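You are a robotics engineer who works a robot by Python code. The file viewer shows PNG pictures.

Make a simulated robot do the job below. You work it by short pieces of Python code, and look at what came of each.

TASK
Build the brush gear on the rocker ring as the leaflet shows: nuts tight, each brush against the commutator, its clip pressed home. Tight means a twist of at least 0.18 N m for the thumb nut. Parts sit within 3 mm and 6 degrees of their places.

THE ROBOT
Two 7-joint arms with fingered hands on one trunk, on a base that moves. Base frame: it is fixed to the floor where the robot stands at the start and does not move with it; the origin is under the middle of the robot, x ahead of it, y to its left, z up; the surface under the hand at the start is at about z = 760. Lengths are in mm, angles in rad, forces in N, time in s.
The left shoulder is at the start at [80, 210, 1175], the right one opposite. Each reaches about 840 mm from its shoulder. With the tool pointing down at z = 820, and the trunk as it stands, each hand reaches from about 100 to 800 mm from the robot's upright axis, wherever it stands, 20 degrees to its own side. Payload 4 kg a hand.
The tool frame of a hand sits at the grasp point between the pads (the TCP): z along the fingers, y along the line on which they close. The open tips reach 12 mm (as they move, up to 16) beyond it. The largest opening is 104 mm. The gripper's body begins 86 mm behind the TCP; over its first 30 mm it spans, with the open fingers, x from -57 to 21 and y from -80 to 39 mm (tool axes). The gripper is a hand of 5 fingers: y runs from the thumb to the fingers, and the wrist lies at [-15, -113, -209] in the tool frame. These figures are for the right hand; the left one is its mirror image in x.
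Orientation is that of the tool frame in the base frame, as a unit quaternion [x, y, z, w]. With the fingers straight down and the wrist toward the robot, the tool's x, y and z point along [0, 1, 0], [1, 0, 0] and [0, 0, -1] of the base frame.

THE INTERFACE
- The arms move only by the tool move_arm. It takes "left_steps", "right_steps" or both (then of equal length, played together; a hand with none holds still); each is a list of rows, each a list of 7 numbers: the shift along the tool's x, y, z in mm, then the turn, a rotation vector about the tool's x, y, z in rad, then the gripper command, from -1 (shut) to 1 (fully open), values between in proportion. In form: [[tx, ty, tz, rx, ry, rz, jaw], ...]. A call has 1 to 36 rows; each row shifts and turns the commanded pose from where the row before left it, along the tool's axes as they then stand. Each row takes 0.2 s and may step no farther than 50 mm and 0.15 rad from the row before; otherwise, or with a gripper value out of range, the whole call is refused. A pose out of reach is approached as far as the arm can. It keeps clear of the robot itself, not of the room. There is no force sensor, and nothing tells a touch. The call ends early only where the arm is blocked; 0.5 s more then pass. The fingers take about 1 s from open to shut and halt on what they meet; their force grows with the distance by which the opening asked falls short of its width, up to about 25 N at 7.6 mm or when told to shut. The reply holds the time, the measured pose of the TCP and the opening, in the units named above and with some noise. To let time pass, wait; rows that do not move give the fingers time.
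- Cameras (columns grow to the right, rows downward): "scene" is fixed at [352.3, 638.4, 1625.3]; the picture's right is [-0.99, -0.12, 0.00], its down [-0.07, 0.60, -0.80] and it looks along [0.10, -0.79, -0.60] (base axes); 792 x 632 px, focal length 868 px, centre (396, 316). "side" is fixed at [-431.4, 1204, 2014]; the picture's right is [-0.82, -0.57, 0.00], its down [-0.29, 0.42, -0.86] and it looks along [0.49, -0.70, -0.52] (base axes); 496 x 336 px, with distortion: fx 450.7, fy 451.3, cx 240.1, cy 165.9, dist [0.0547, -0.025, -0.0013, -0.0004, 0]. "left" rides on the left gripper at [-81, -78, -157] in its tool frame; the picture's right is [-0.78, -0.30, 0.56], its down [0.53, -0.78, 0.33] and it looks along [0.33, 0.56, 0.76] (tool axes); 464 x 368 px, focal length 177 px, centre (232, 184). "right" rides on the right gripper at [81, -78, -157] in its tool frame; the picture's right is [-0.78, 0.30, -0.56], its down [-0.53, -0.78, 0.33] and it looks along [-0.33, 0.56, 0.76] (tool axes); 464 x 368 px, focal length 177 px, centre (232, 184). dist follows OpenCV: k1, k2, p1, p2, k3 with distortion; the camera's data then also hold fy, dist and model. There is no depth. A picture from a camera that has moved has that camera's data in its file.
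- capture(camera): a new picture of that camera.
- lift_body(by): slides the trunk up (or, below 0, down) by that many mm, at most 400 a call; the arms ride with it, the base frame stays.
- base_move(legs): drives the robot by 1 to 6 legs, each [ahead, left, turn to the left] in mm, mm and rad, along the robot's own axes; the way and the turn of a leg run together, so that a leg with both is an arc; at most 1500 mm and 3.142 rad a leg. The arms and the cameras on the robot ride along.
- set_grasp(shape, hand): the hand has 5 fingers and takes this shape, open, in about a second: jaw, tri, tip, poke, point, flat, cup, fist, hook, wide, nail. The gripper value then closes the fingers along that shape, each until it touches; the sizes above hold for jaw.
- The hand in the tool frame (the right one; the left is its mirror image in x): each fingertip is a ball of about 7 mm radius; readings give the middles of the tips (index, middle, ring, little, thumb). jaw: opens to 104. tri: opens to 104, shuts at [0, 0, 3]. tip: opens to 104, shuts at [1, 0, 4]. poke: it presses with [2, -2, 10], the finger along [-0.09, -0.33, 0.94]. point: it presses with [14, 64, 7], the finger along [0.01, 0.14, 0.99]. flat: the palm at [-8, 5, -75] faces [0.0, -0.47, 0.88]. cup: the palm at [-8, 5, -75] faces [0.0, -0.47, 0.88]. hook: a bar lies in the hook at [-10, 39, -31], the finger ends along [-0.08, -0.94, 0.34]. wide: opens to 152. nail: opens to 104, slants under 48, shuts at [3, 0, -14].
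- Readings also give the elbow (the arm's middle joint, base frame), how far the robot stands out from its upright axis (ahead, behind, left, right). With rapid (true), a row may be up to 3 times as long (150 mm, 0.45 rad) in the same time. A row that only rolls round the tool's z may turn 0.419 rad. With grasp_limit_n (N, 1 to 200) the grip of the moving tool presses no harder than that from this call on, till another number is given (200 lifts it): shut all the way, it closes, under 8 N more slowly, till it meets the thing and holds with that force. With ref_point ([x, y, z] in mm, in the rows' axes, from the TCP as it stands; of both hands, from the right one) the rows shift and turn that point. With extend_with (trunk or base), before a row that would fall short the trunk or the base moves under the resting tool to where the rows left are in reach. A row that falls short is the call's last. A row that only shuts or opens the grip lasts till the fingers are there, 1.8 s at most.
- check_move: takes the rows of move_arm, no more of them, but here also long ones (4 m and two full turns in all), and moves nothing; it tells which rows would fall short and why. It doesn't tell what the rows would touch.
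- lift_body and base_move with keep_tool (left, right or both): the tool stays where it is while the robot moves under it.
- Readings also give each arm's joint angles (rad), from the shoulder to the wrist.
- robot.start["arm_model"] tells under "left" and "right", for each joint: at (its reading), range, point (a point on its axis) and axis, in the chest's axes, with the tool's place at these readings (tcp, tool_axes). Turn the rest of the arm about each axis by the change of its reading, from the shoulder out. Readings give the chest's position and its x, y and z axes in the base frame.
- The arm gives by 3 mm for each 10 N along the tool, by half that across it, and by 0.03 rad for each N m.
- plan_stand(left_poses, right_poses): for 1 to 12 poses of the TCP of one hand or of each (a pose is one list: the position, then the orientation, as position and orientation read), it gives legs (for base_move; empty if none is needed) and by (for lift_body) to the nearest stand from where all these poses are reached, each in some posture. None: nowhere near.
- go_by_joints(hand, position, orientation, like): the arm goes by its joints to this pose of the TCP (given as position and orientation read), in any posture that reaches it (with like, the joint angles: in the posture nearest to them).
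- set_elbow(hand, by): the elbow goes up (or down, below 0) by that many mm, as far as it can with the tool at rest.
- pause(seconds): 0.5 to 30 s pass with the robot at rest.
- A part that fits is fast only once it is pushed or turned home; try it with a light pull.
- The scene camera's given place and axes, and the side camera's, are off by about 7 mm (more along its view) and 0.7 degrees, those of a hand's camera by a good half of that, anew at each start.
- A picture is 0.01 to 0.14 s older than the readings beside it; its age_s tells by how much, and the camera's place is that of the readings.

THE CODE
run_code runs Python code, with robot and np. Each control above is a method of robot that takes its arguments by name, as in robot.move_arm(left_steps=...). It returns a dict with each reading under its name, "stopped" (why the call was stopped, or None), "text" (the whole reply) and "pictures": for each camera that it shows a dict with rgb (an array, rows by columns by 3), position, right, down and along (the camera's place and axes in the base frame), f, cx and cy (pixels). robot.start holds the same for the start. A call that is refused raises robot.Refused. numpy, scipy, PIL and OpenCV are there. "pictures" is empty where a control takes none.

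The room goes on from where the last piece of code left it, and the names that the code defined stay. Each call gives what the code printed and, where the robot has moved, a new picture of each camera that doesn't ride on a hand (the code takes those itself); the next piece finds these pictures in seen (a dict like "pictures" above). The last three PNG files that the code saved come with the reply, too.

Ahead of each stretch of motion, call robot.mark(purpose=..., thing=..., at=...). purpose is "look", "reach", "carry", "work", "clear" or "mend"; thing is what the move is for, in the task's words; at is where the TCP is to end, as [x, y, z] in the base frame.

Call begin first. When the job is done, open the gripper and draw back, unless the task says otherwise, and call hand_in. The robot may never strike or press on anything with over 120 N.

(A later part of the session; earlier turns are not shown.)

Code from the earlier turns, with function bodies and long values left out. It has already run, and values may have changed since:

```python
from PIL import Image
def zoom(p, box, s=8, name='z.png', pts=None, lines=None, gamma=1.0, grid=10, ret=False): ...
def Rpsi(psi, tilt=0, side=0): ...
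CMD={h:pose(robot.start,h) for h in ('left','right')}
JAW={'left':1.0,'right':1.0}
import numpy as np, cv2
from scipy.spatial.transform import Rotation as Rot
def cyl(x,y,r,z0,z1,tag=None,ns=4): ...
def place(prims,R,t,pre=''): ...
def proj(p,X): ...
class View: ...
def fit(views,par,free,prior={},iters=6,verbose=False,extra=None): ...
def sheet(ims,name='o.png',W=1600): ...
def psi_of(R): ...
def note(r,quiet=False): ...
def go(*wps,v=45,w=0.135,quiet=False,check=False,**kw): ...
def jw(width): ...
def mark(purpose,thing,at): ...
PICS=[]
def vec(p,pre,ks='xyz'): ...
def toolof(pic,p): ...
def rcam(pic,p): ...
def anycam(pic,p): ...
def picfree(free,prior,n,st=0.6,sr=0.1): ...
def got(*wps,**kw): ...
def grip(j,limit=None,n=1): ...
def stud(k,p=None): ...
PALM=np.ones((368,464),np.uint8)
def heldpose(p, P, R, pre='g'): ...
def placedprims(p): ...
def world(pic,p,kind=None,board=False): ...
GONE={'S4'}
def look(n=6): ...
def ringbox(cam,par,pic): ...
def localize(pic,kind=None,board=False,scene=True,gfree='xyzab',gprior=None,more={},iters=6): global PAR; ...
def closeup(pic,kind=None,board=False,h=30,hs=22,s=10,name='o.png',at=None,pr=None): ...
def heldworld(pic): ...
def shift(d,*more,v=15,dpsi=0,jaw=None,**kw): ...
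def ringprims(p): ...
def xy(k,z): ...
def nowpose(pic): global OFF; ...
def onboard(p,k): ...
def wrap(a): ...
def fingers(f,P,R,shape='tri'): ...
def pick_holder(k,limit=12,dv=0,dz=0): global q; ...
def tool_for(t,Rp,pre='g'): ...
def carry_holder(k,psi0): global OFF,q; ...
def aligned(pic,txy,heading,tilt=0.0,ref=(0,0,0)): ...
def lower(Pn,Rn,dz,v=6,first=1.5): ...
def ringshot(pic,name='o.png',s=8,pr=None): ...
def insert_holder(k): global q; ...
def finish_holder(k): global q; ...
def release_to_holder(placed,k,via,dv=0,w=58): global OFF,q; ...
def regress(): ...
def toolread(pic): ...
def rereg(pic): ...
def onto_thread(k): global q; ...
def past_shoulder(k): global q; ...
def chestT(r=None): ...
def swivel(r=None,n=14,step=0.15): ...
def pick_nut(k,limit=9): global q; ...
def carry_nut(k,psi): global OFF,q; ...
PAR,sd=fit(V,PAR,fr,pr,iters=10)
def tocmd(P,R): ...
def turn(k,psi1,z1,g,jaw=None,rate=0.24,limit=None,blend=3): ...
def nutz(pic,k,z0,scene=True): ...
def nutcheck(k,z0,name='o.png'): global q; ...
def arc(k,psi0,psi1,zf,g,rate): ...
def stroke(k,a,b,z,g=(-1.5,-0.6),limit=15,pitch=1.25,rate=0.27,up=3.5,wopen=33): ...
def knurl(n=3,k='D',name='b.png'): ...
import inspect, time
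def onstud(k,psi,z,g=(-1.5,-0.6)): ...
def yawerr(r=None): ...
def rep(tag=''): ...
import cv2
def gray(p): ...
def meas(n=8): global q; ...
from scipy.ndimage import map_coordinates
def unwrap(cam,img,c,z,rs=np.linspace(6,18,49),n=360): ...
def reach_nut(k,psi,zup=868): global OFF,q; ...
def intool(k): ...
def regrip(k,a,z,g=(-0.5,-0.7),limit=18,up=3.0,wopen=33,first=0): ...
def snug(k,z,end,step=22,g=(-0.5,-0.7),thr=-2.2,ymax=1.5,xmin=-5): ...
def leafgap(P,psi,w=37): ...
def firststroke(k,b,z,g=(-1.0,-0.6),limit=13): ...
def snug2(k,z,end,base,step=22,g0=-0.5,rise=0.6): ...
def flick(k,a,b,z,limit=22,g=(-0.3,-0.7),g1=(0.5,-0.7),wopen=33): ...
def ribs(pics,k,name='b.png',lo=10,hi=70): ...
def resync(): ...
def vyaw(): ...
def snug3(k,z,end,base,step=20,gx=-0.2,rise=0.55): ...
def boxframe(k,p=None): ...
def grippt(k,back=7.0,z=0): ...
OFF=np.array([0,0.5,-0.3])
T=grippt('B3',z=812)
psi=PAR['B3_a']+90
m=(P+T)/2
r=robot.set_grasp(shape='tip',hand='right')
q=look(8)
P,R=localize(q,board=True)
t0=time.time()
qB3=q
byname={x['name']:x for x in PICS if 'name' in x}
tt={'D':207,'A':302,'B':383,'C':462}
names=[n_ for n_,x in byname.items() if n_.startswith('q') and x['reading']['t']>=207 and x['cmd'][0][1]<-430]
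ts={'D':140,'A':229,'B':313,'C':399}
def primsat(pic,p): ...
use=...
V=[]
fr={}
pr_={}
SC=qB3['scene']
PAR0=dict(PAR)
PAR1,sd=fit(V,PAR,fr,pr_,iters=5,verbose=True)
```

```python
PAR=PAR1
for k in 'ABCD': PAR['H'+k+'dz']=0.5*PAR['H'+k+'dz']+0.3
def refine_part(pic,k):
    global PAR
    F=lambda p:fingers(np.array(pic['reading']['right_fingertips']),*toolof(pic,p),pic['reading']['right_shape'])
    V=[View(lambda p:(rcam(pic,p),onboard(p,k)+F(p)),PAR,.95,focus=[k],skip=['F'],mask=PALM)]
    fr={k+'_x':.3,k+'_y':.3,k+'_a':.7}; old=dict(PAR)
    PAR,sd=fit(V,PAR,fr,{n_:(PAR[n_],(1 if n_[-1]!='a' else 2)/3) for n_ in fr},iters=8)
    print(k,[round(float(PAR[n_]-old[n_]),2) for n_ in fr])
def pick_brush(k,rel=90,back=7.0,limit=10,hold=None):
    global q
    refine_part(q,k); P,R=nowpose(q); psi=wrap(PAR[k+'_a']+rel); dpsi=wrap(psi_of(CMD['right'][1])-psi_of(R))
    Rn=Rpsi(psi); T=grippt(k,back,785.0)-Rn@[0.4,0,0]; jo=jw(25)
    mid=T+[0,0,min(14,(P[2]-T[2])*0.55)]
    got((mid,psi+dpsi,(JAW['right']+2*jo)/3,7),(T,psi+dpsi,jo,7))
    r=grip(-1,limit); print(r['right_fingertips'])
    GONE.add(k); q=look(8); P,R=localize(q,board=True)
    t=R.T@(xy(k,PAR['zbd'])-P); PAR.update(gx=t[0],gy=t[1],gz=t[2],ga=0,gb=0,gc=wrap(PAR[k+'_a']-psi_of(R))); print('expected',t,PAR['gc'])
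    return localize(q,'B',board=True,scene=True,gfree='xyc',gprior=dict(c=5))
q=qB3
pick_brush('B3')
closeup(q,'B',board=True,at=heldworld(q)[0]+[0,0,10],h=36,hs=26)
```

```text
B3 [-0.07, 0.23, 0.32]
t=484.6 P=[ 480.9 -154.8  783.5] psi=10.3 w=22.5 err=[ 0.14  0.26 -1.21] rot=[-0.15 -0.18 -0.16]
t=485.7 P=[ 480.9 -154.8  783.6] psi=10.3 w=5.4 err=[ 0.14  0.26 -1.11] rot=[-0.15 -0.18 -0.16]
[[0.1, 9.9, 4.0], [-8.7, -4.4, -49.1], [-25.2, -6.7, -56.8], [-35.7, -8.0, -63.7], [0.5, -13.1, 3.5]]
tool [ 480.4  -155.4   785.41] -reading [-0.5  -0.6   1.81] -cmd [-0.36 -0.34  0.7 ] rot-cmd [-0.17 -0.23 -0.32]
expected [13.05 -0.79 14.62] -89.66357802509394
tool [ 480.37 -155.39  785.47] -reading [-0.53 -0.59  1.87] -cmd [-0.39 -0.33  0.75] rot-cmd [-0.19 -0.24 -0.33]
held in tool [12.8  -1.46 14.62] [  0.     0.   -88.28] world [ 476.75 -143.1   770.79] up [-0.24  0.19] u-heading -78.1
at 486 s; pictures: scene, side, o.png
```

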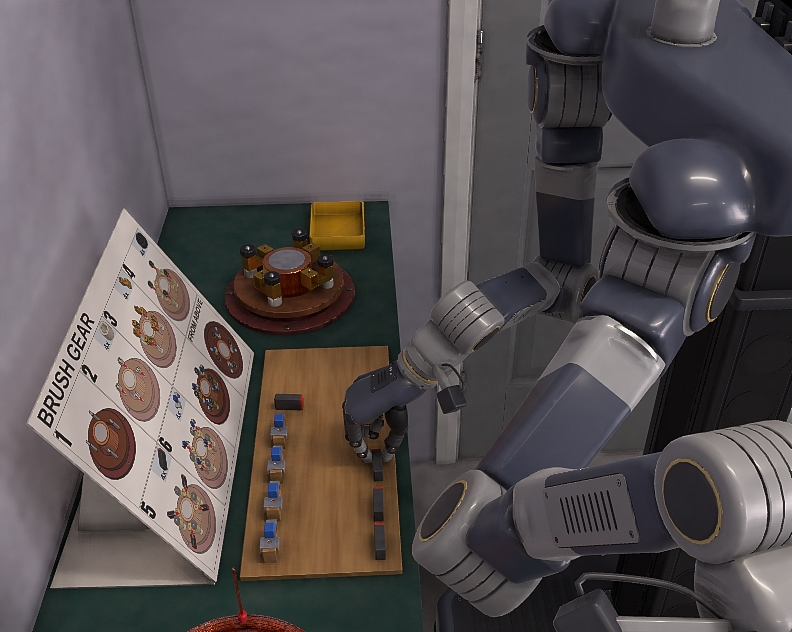

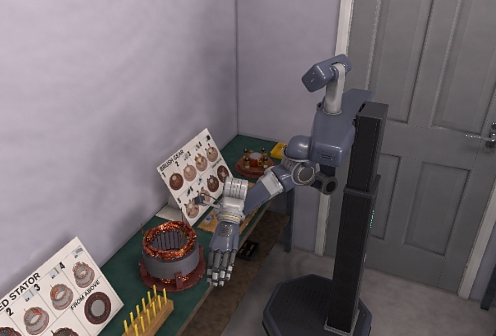

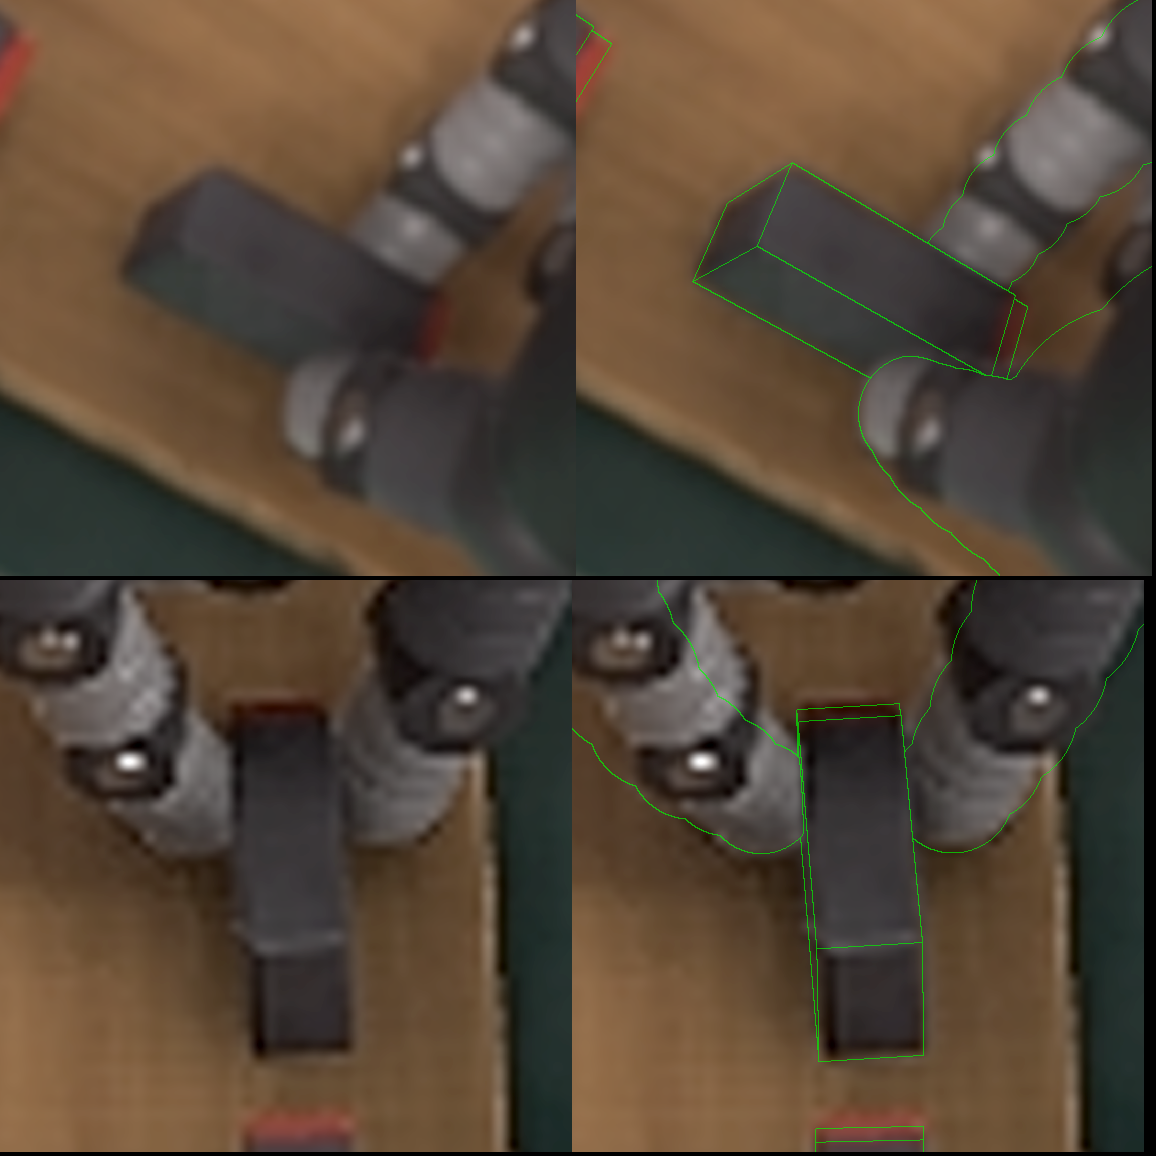

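```python
def uvz(k,X):
    t,R=boxframe(k); return R.T@(np.array(X)-t)
def brushin(k,pic=None):
    """nose and tail (middle of the end faces) in the box's frame, from the tunnel's axis"""
    t,Rp=heldworld(pic or q); b,R=boxframe(k); c=b+[0,0,(PAR['h_h']-5)/2]
    n_=R.T@(t+Rp@[-PAR['b_l']/2,0,PAR['b_h']/2]-c); e=R.T@(t+Rp@[PAR['b_l']/2,0,PAR['b_h']/2]-c)
    Q=R.T@Rp; ang=np.degrees([np.arctan2(Q[2,1],Q[2,2]),np.arcsin(Q[2,0]),np.arctan2(Q[1,0],Q[0,0])])
    print('nose',np.round(n_,2),'tail',np.round(e,2),'roll, nose-down pitch, yaw',np.round(ang,2)); return n_,e,ang
def toolfor(k,u,dv=0,dz=0,tilt=1.0):
    """true tool pose that puts the held brush's nose at u from the mouth, on the tunnel's axis"""
    b,R=boxframe(k); c=b+[0,0,(PAR['h_h']-5)/2]+R@[u,dv,dz]
    p={**PAR,'ga':PAR['ga']*tilt,'gb':PAR['gb']*tilt}
    _,Rg=heldpose(p,np.zeros(3),np.eye(3)); Rt=R@Rg.T
    t,Rp=heldpose(PAR,np.zeros(3),Rt); return c-(t+Rp@[-PAR['b_l']/2,0,PAR['b_h']/2]),Rt
Pt,Rt=toolfor('A',-14); mark('carry','brush',Pt)
shift([0,0,8],[0,0,12],v=12)
q=look(8); P,R=localize(q,'B',board=True,scene=True,gfree='xyzabc',gprior=dict(a=4,b=6,c=4)); print(q['reading']['right_fingertips'])
closeup(q,'B',board=True,at=heldworld(q)[0]+[0,0,10],h=36,hs=26)
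```

```text
t=486.6 P=[ 480.2 -155.1  803.7] psi=10.3 w=4.5 err=[-0.56 -0.04 -1.01] rot=[-0.15 -0.18 -0.16]
tool [ 480.8  -155.13  804.87] -reading [ 0.6  -0.03  1.17] -cmd [ 0.05 -0.07  0.16] rot-cmd [-0.19 -0.2  -0.29]
held in tool [12.45 -1.79 14.57] [ -1.13   2.9  -87.17] world [ 476.89 -143.25  790.25] up [2.45 1.81] u-heading -77.0
[[1.2, 10.0, 4.8], [-8.7, -4.1, -57.4], [-24.9, -6.8, -64.1], [-35.9, -8.0, -69.4], [-0.1, -12.2, 3.1]]
at 487 s; pictures: scene, side, o.png
```

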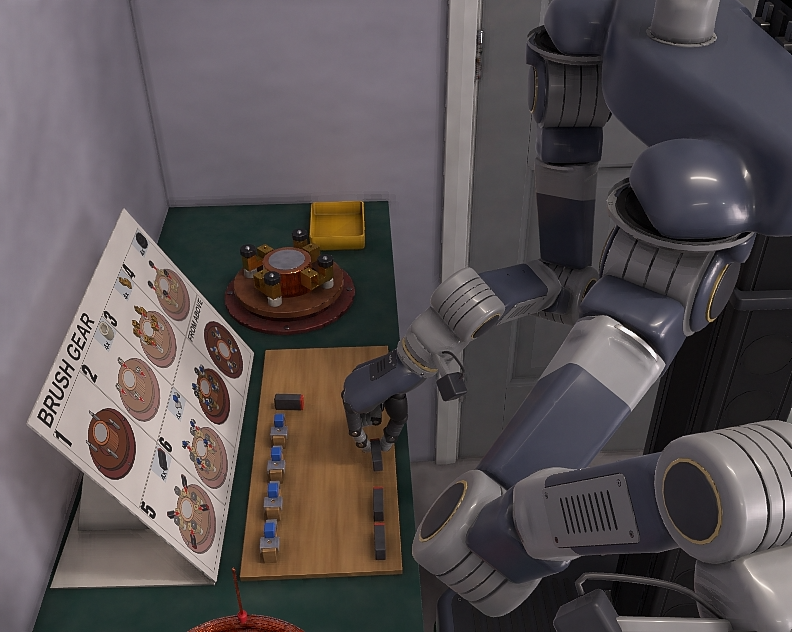

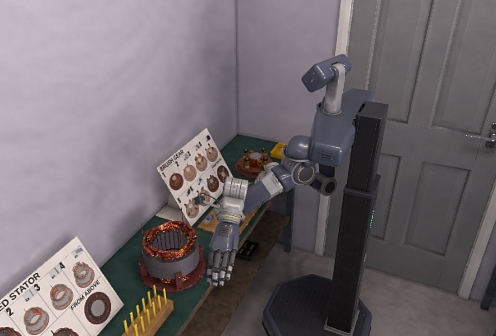

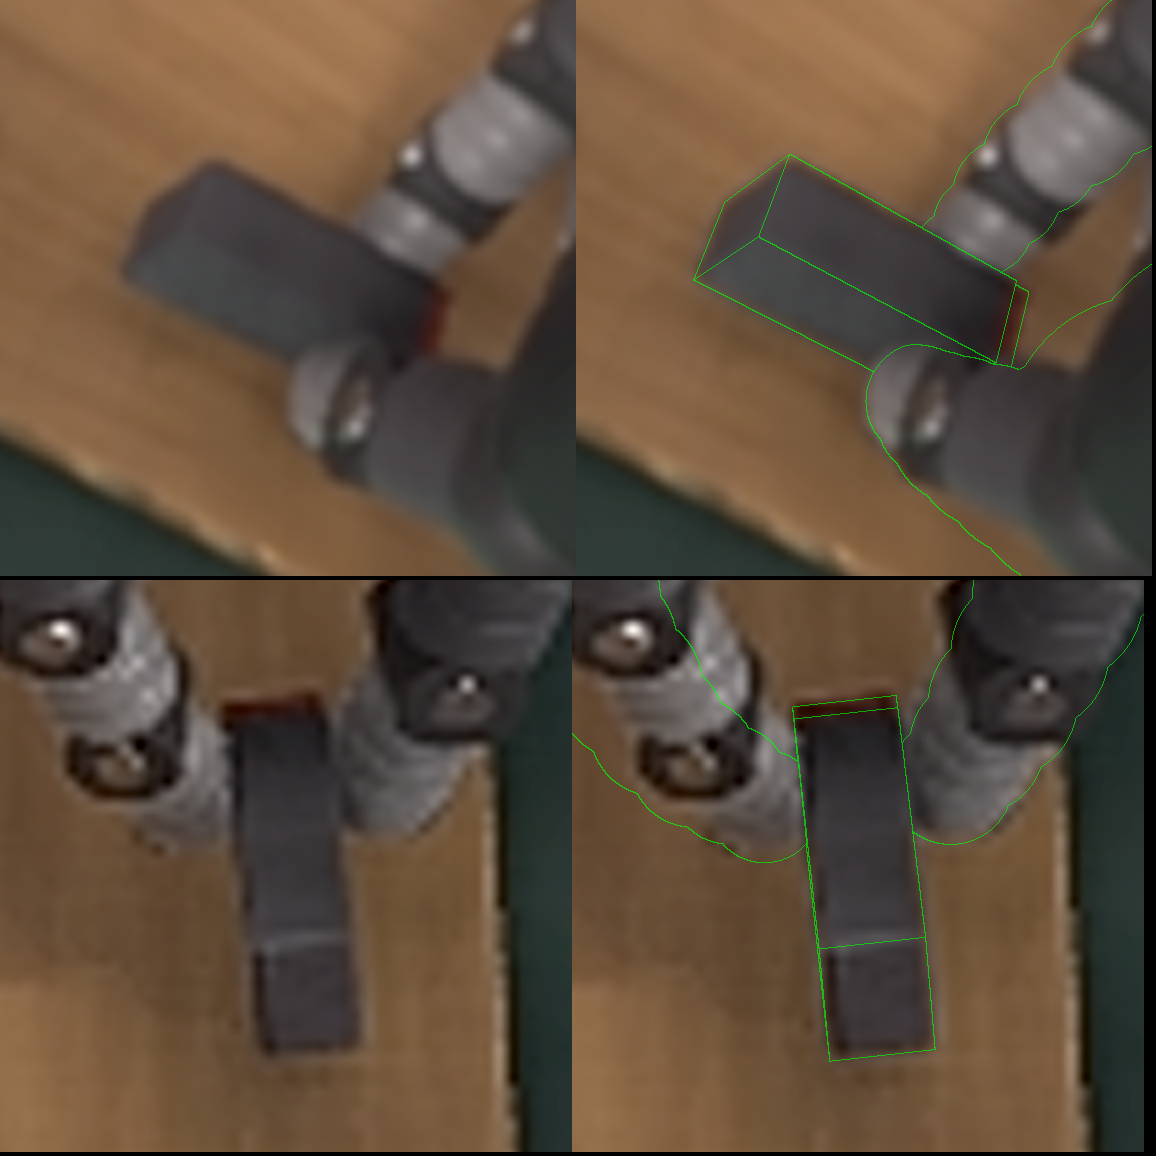

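```python
def carry_brush(k,u=10,via=None,off=(0.5,1.5,-0.3)):
    global q,OFF
    P,R=nowpose(q); Pt,Rt=toolfor(k,u); psi0=psi_of(CMD['right'][1]); psi=psi_of(Rt); OFF=np.array(off,float)
    d=wrap(psi-psi0); top=Pt.copy(); top[2]=868
    m=P+(top-P)*0.45; m[2]=878
    if via is not None: m=np.array(via,float)
    m2=m+(top-m)*0.8; m2[2]=878
    print('target',Pt,psi)
    r=got((m,psi0+0.45*d,None,42),(m2,psi0+0.92*d,None,42),(Pt+[0,0,32],Rt,None,30),(Pt+[0,0,8],Rt,None,22),(Pt,Rt,None,8),check=True); print(r['right_fingertips'],r['right_joint angles'])
    q=look(8)
def seebrush(k,scene=True,name='o.png',gp=dict(a=3,b=3,c=3)):
    localize(q,'B',scene=scene,gfree='xyzabc',gprior=gp); out=brushin(k)
    closeup(q,'B',at=boxframe(k)[0]+[0,0,10]+boxframe(k)[1][:,0]*10,h=38,hs=24,name=name); return out
carry_brush('A',via=(600,-350,878))
seebrush('A')
```

```text
target [ 769.24 -591.67  825.42] 49.98632311899865
t=490.3 P=[ 767.6 -593.   824.8] psi=50.0 w=4.1 err=[-1.14  0.17 -0.92] rot=[-0.26  0.02 -0.04]
[[1.2, 10.0, 4.8], [-9.0, -3.2, -57.5], [-24.9, -3.8, -64.9], [-37.1, -5.6, -71.2], [1.9, -11.9, 2.7]] [0.335, 0.956, 0.799, 0.881, 0.07, -1.676, -1.559]
tool [ 769.61 -592.29  825.34] -reading [2.01 0.71 0.54] -cmd [ 0.87  0.88 -0.38] rot-cmd [-0.19 -0.09  0.03]
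held in tool [14.24 -0.38 14.56] [ -3.26   3.49 -93.21] world [ 758.73 -582.74  811.01] up [-1.34  2.01] u-heading -43.2
nose [ 8.74  3.41 -0.83] tail [47.98 -0.75  0.79] roll, nose-down pitch, yaw [-0.54  2.35 -6.05]
at 490 s; pictures: scene, side, o.png
```

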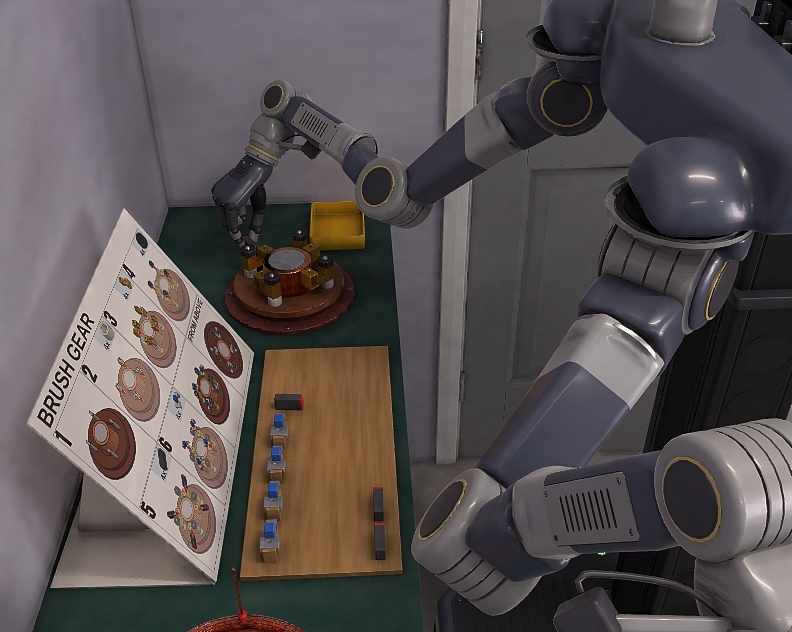

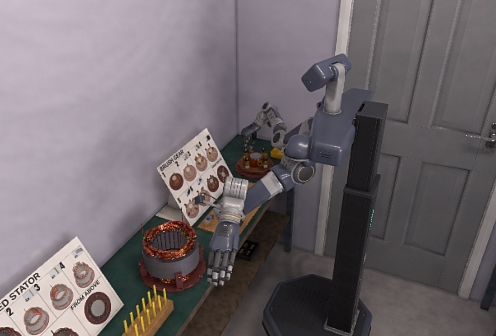

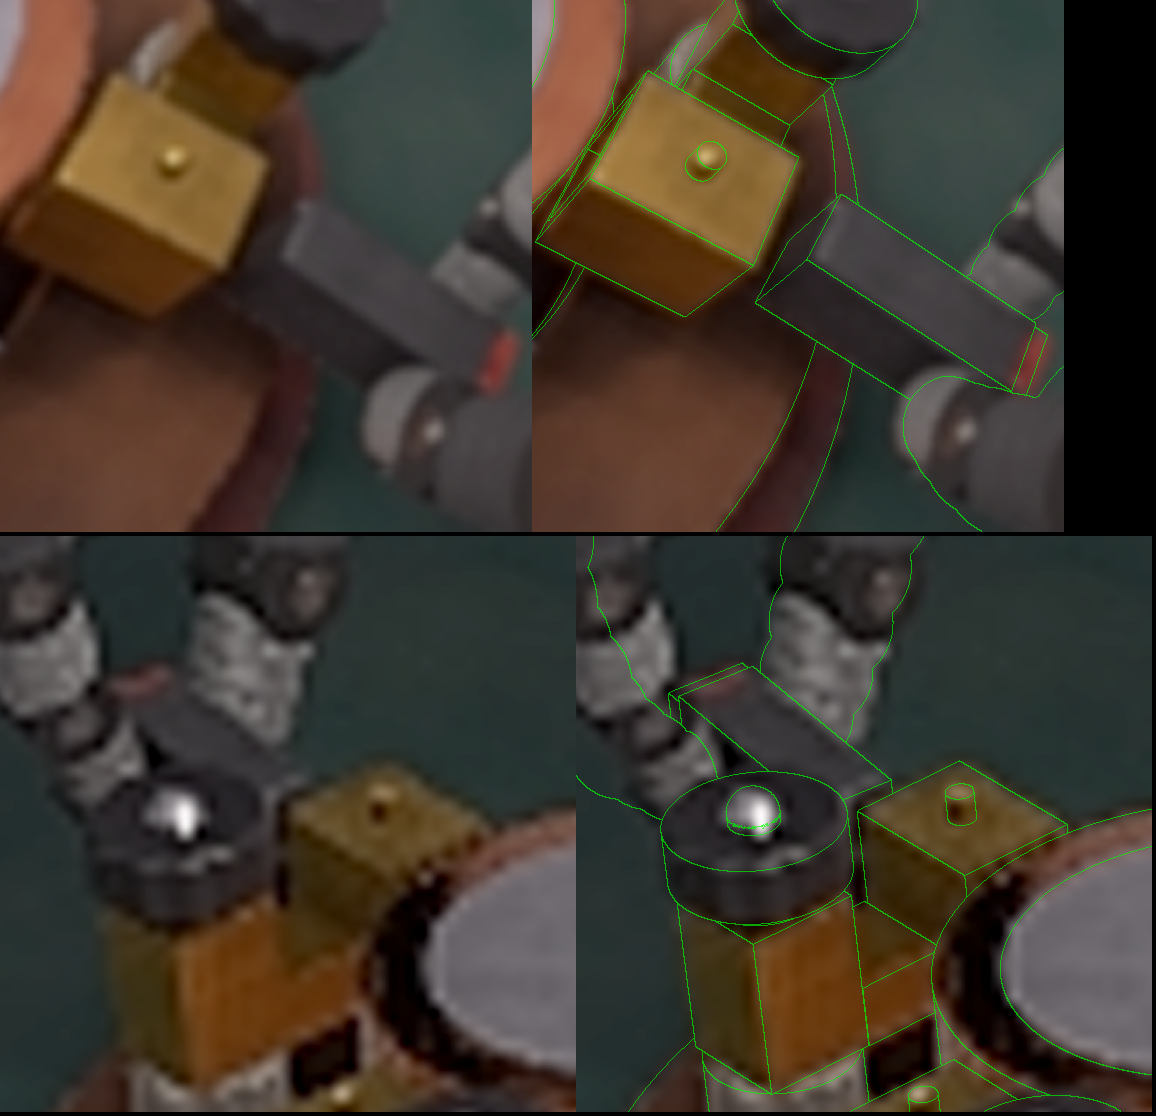

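```python
def aim(k,u,dv=0,dz=0,tilt=1.0):
    P,R=toolof(q,PAR); Pt,Rt=toolfor(k,u,dv,dz,tilt); Pc,Rc=q['cmd']
    return Pc+(Pt-P),Rt@R.T@Rc
seebrush('A',name='b.png')
Pn,Rn=aim('A',2.5); print(Pn-CMD['right'][0],np.degrees(Rot.from_matrix(Rn@CMD['right'][1].T).as_rotvec()))
go((Pn,Rn,None,4),w=0.05)
q=look(8); print(q['reading']['right_fingertips']); seebrush('A')
```

```text
tool [ 769.65 -592.23  825.19] -reading [2.05 0.77 0.39] -cmd [ 0.91  0.94 -0.53] rot-cmd [-0.19 -0.03  0.06]
held in tool [14.   -0.41 14.7 ] [ -4.09   3.69 -94.92] world [ 758.92 -582.85  810.73] up [-1.78  2.7 ] u-heading -44.9
nose [ 8.91  4.06 -1.4 ] tail [47.99 -1.26  0.78] roll, nose-down pitch, yaw [-0.65  3.17 -7.75]
[-4.4   4.02 -0.5 ] [2.57 1.97 7.76]
t=491.4 P=[ 765.8 -590.6  825.4] psi=57.4 w=3.5 err=[ 1.46 -1.45  0.18] rot=[-0.26  0.05 -0.15]
[[1.2, 10.0, 4.8], [-9.0, -3.2, -57.5], [-24.9, -3.8, -64.9], [-37.1, -5.6, -71.2], [1.9, -11.9, 2.7]]
tool [ 765.85 -588.53  824.9 ] -reading [ 0.05  2.07 -0.5 ] -cmd [ 1.51  0.62 -0.31] rot-cmd [-0.16 -0.02 -0.06]
held in tool [13.33 -0.19 15.12] [ -5.21   3.26 -95.27] world [ 754.1 -580.2  810.8] up [-1.14  0.22] u-heading -37.7
nose [ 3.6   0.52 -0.58] tail [43.09  0.16  0.14] roll, nose-down pitch, yaw [ 0.52  1.04 -0.52]
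at 491 s; pictures: scene, side, b.png, o.png
```

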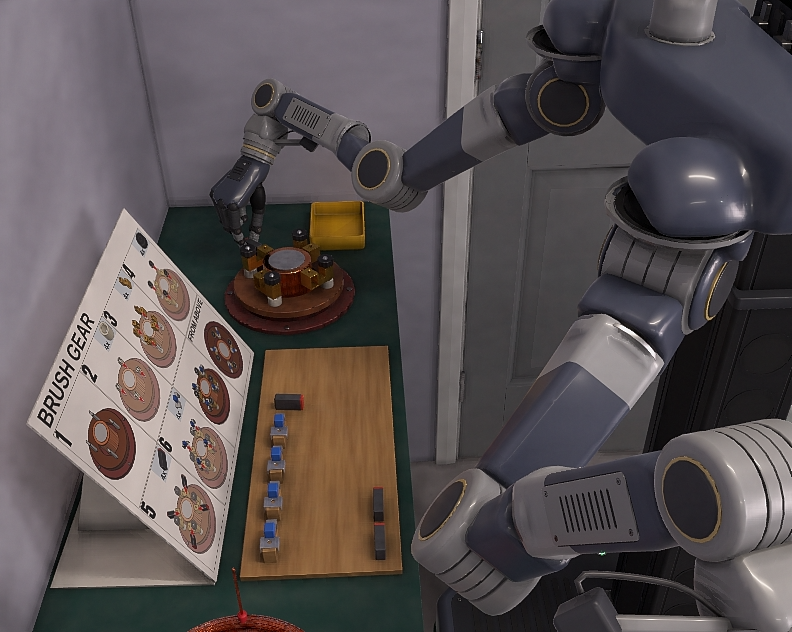

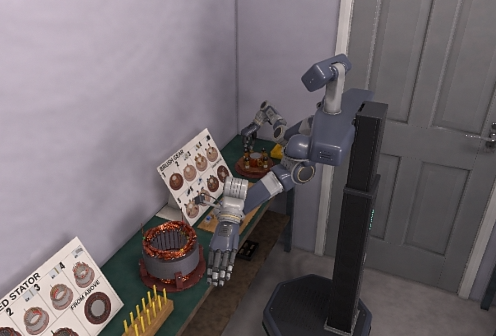

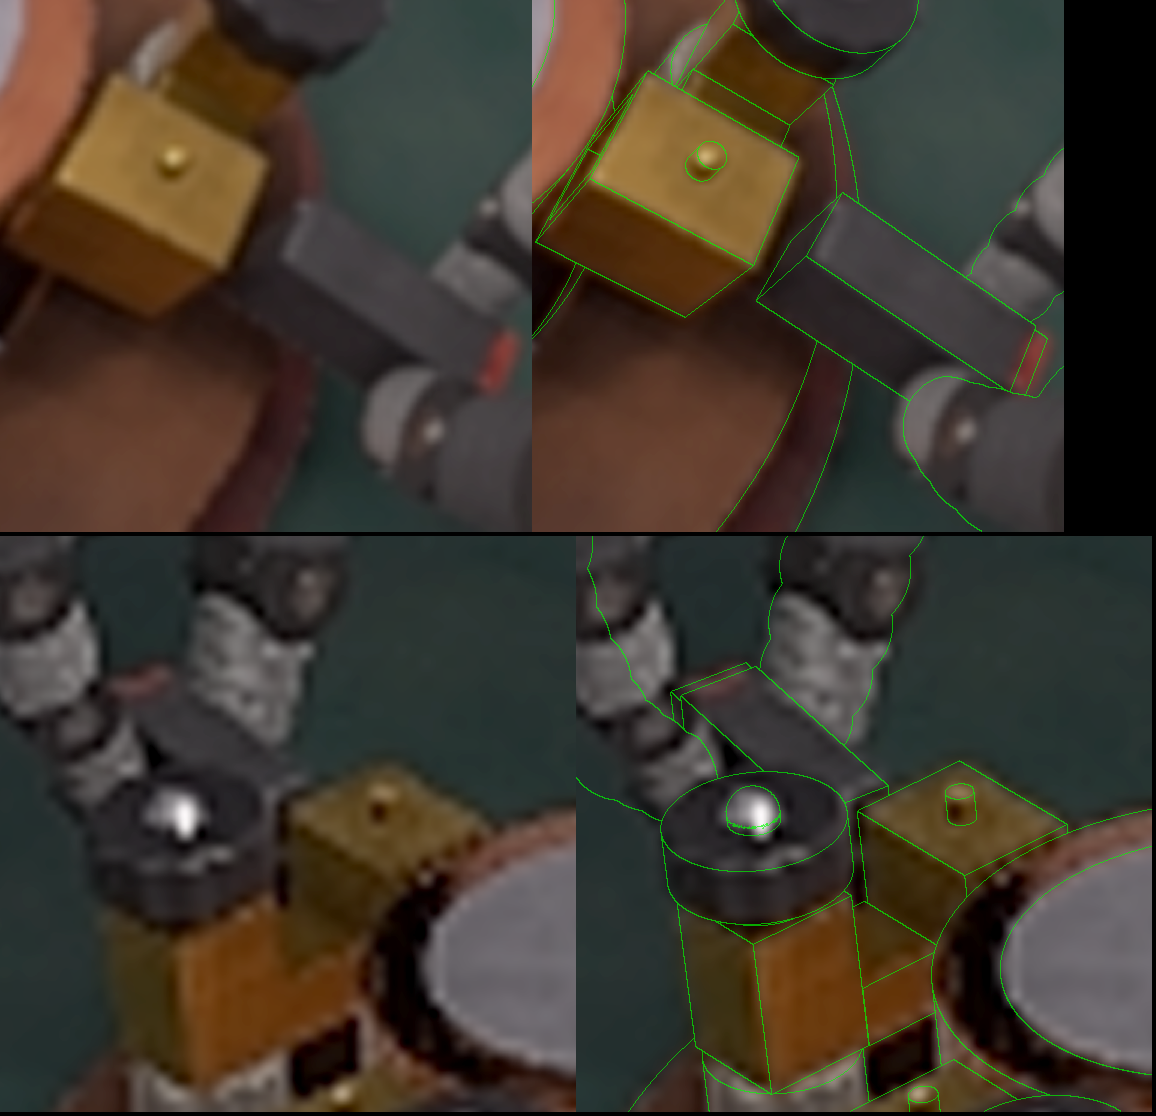

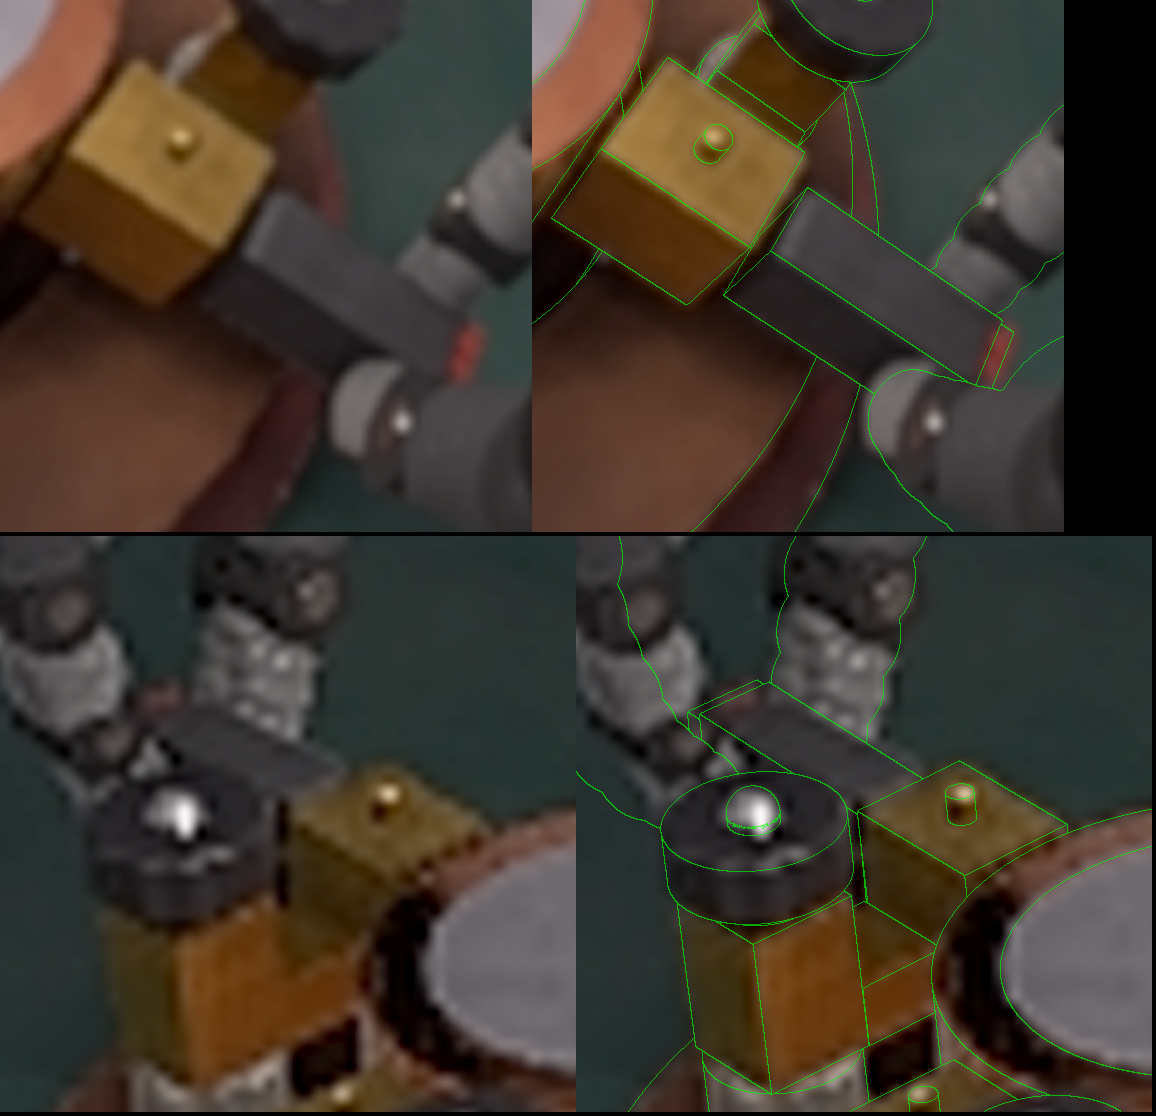

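```python
Pn,Rn=aim('A',1.5,dz=0.3); Pm,_=aim('A',-4.5,dz=0.3); print(Pn-CMD['right'][0],np.degrees(Rot.from_matrix(Rn@CMD['right'][1].T).as_rotvec()))
mark('carry','brush',toolfor('A',-17)[0])
go((Pn,Rn,None,3),(Pm,Rn,None,3.2),w=0.05)
q=look(8); print(q['reading']['right_fingertips']); seebrush('A')
```

```text
[-1.72  1.09  0.25] [0.21 1.14 0.52]
t=492.3 P=[ 760.  -586.   825.9] psi=57.9 w=3.4 err=[ 2.16 -1.57  0.43] rot=[-0.21 -0.23 -0.15]
[[1.2, 10.0, 4.8], [-9.0, -3.2, -57.5], [-24.9, -3.8, -64.9], [-37.1, -5.6, -71.2], [0.0, -12.6, 3.3]]
tool [ 761.17 -585.43  824.88] -reading [ 1.17  0.57 -1.02] -cmd [ 3.33 -0.99 -0.59] rot-cmd [-0.26 -0.27 -0.22]
held in tool [12.02 -0.54 14.33] [ -4.38   3.13 -95.26] world [ 750.11 -578.2   811.63] up [ 0.39 -0.46] u-heading -37.3
nose [-0.51 -0.37  0.81] tail [38.98 -0.46  0.41] roll, nose-down pitch, yaw [ 0.13 -0.59 -0.13]
at 492 s; pictures: scene, side, o.png
```

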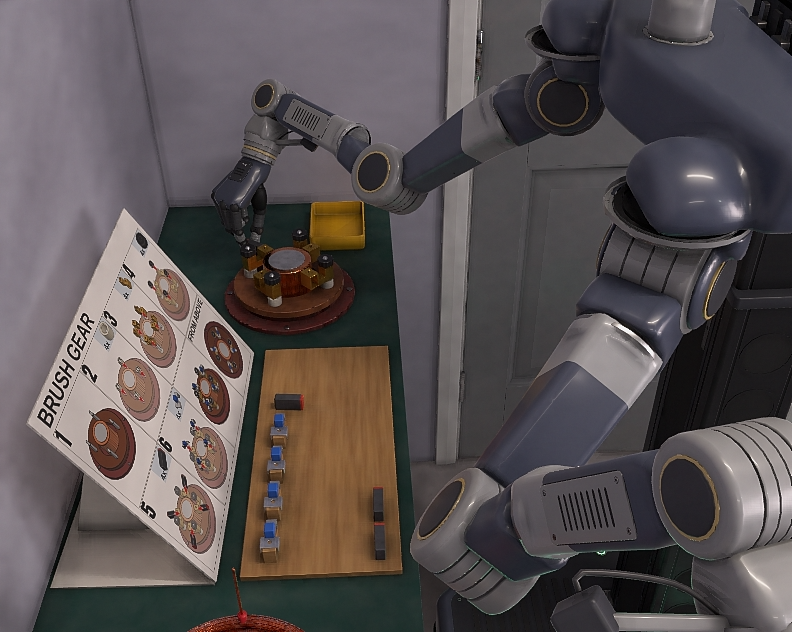

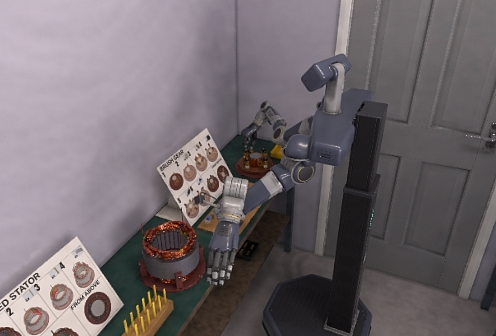

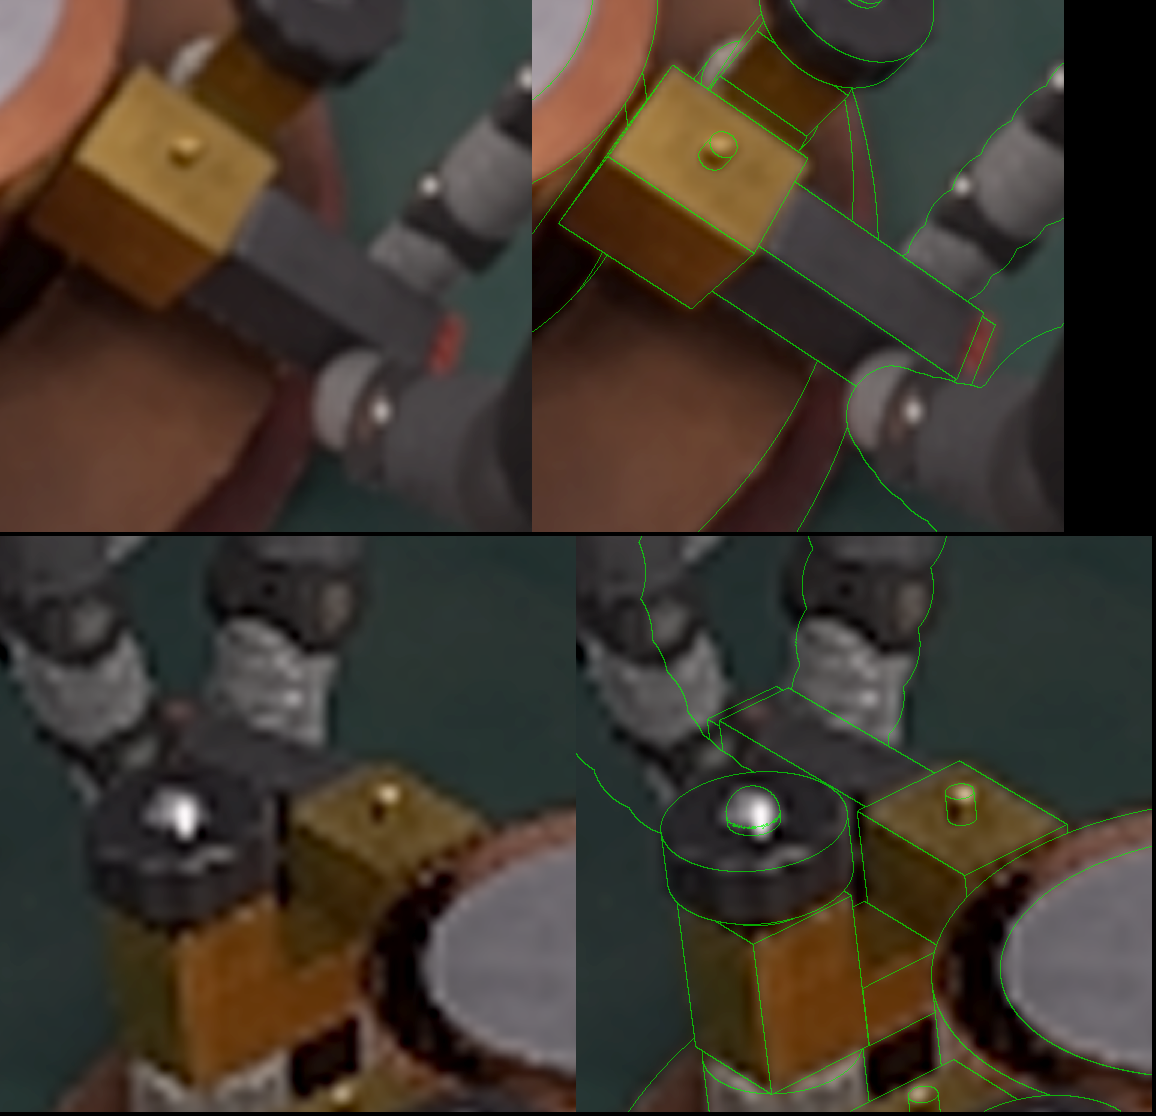

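```python
named=[x for x in PICS if 'name' in x]
bp=named[-5:]; print([(x['name'],x['reading']['t']) for x in bp])
def bpose(p):
    """held pose from the pinch point (px,py,pz in the tool), which lies at (pu, 0, ph) in the brush"""
    _,Rg=heldpose(p,np.zeros(3),np.eye(3)); g=np.array([p['px'],p['py'],p['pz']])-Rg@[p['pu_'],0,p['ph_']]
    return {**p,'gx':g[0],'gy':g[1],'gz':g[2]}
class TP(dict):
    pass
def bprims(pic,p,board):
    for k_ in ('px','py','pz','ga','gb','gc','b_l','b_w','b_h','b_r','b_c'): p[k_]
    return world(pic,bpose(dict(p)),'B',board)
def fitB(pic,board,p0,zsig=0.3,scene=False,rounds=3,dims=False,fix=()):
    p=dict(p0)
    for i in range(rounds):
        V=[View(lambda p_:(rcam(pic,p_),bprims(pic,p_,board)),p,.95,focus=['held'],skip=['F'],mask=PALM,ss=4)]
        if scene: V.append(View(lambda p_:(anycam(pic['scene'],p_),bprims(pic,p_,board)),p,.55,focus=['held'],skip=['F'],ss=4))
        fr=dict(px=.25,py=.25,pz=.25,ga=.7,gb=.9,gc=.7); pr=dict(px=(p['px'],1),py=(p['py'],1),pz=(p0['pz'],zsig/3),ga=(p['ga'],3),gb=(p['gb'],3),gc=(p['gc'],3))
        if dims:
            for k_ in ('b_l','b_w','b_h','b_r','b_c'): fr[k_]=.25; pr[k_]=(p0[k_],.4)
        for k_ in fix: fr.pop(k_)
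        p,sd=fit(V,p,fr,pr,iters=8)
    print(pic['name'],{k_:round(float(p[k_]),2) for k_ in fr},'sd',{k_:round(float(v),2) for k_,v in sd.items() if k_ in('pz','ga','gb')},[round(v.rms,1) for v in V]); return p
p0={**PAR,'pu_':12.75,'ph_':10.6,'px':0.1,'py':-1.1,'pz':4.0,'ga':0,'gb':0,'gc':-88.3}
pa=fitB(bp[0],True,p0); pa2=fitB(bp[0],True,p0,scene=True)
pd=fitB(bp[0],True,p0,dims=True,fix=('pz','ga','gb'))
for base_ in (p0,pd):
    pb=fitB(bp[1],True,{**base_,'pz':4.0,'gb':2.5})
    pc=fitB(bp[2],False,{**base_,'pz':4.0,'px':1.2,'py':-1,'ga':-3,'gb':3,'gc':-94.5})
    pe=fitB(bp[3],False,{**base_,'pz':4.0,'px':1.2,'py':-1,'ga':-3,'gb':3,'gc':-94.5})
```

```text
[('q146', 485.7), ('q147', 486.6), ('q148', 490.3), ('q149', 491.4), ('q150', 492.3)]
q146 {'px': 0.44, 'py': -1.46, 'pz': 4.02, 'ga': 1.04, 'gb': 0.68, 'gc': -88.17} sd {'pz': 0.1, 'ga': 0.82, 'gb': 0.72} [5.7]
q146 {'px': 0.08, 'py': -1.18, 'pz': 3.91, 'ga': -0.72, 'gb': 1.61, 'gc': -88.64} sd {'pz': 0.09, 'ga': 0.39, 'gb': 0.25} [5.7, 12.5]
q146 {'px': 0.55, 'py': -0.86, 'gc': -87.08, 'b_l': 39.13, 'b_w': 12.63, 'b_h': 19.61, 'b_r': 1.46, 'b_c': 2.13} sd {} [5.8]
q147 {'px': 0.04, 'py': -0.33, 'pz': 4.05, 'ga': -0.22, 'gb': 4.2, 'gc': -85.93} sd {'pz': 0.1, 'ga': 0.7, 'gb': 0.58} [5.5]
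q148 {'px': 0.62, 'py': -0.43, 'pz': 3.99, 'ga': -11.7, 'gb': 3.96, 'gc': -99.5} sd {'pz': 0.1, 'ga': 0.94, 'gb': 1.0} [5.6]
q149 {'px': 1.25, 'py': -0.33, 'pz': 4.0, 'ga': -6.19, 'gb': 3.09, 'gc': -95.7} sd {'pz': 0.1, 'ga': 0.63, 'gb': 0.85} [7.0]
q147 {'px': 0.08, 'py': -0.54, 'pz': 4.0, 'ga': -1.15, 'gb': 2.22, 'gc': -86.73} sd {'pz': 0.1, 'ga': 0.5, 'gb': 0.54} [5.2]
q148 {'px': 2.21, 'py': -0.74, 'pz': 3.97, 'ga': -4.42, 'gb': 4.07, 'gc': -95.84} sd {'pz': 0.1, 'ga': 0.61, 'gb': 0.86} [6.1]
q149 {'px': 1.57, 'py': -0.27, 'pz': 4.0, 'ga': -6.36, 'gb': 3.52, 'gc': -95.38} sd {'pz': 0.1, 'ga': 0.49, 'gb': 0.86} [7.3]
at 492 s; pictures: none, as the robot has not moved
```

```python
def edge_off(cam,img,A_,B_,nrm,ch,half=2.5,n=12):
    """offset (px) of an edge from the projected line A-B, along the picture normal that points as nrm does"""
    a=proj(cam,A_); b=proj(cam,B_); d=(b-a)/np.linalg.norm(b-a); nn=np.array([-d[1],d[0]]); sh=proj(cam,A_+nrm)-a
    if nn@sh<0: nn=-nn
    s=np.linspace(-half,half,41); I=np.asarray(img,float)@np.array(ch,float)
    prof=np.array([map_coordinates(I,[(a+(b-a)*t)[1]+s*nn[1]-.5,(a+(b-a)*t)[0]+s*nn[0]-.5],order=3) for t in np.linspace(0,1,n)]).mean(0)
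    lo,hi=prof[:5].mean(),prof[-5:].mean(); f=(prof-lo)/(hi-lo); i=np.argmin(np.abs(f-0.5)+0.02*np.abs(s)); 
    return s[i]+(0.5-f[i])/np.gradient(f,s)[i],hi-lo,nn@sh
b_,Rb=boxframe('A'); c_=b_+[0,0,(PAR['h_h']-5)/2]; W_=lambda u,v,z:c_+Rb@[u,v,z]
ims=[]
for x,u0 in zip(bp[3:],(3.6,0)):
    cam=anycam(x['scene'],PAR); img=x['scene'].get('f32',x['scene']['rgb'])
    for ch in ((1,0,0),(1,-1,0),(.3,.6,.1)):
        e1=edge_off(cam,img,W_(-2,-9.15,12.5),W_(-17,-9.15,12.5),np.array([0,0,1.]),ch)
        e2=edge_off(cam,img,W_(u0+4,-6.2,9.7),W_(u0+16,-6.2,9.7),np.array([0,0,1.]),ch)
        e3=edge_off(cam,img,W_(u0+4,-6.2,9.7),W_(u0+16,-6.2,9.7),-Rb[:,1],ch)
        print(x['name'],ch,np.round(e1,2),np.round(e2,2),'px per mm of -v %.2f'%e3[2])
    c=proj(cam,W_(8,0,10)).astype(int)
    ims.append(zoom(x['scene'],(c[0]-18,c[1]-12,c[0]+18,c[1]+12),24,ret=True,gamma=.55,grid=0,lines=[[proj(cam,W_(0,-9.15,12.5)),proj(cam,W_(-24,-9.15,12.5))],[proj(cam,W_(u0,-6.2,9.7)),proj(cam,W_(u0+39,-6.2,9.7))],[proj(cam,W_(u0,6.2,9.7)),proj(cam,W_(u0+39,6.2,9.7))]]))
    cam=rcam(x,PAR); c=proj(cam,W_(10,0,5)).astype(int)
    ims.append(zoom(x,(c[0]-27,c[1]-18,c[0]+27,c[1]+18),16,ret=True,gamma=.5,grid=0))
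sheet(ims,'b.png',W=1800)
```

```text
q149 (1, 0, 0) [ -0.27 -74.75   0.4 ] [ 1.38 -9.3   0.4 ] px per mm of -v 0.43
q149 (1, -1, 0) [ -0.08 -34.92   0.4 ] [  0.4  -11.02   0.4 ] px per mm of -v 0.43
q149 (0.3, 0.6, 0.1) [ -0.34 -47.02   0.4 ] [-1.65 -1.79  0.4 ] px per mm of -v 0.43
q150 (1, 0, 0) [ -0.26 -73.29   0.4 ] [ -1.51 -11.35   0.4 ] px per mm of -v 0.43
q150 (1, -1, 0) [ -0.01 -33.68   0.4 ] [  0.49 -13.97   0.4 ] px per mm of -v 0.43
q150 (0.3, 0.6, 0.1) [ -0.34 -46.39   0.4 ] [-2.15 -1.08  0.4 ] px per mm of -v 0.43
at 492 s; pictures: b.png
```

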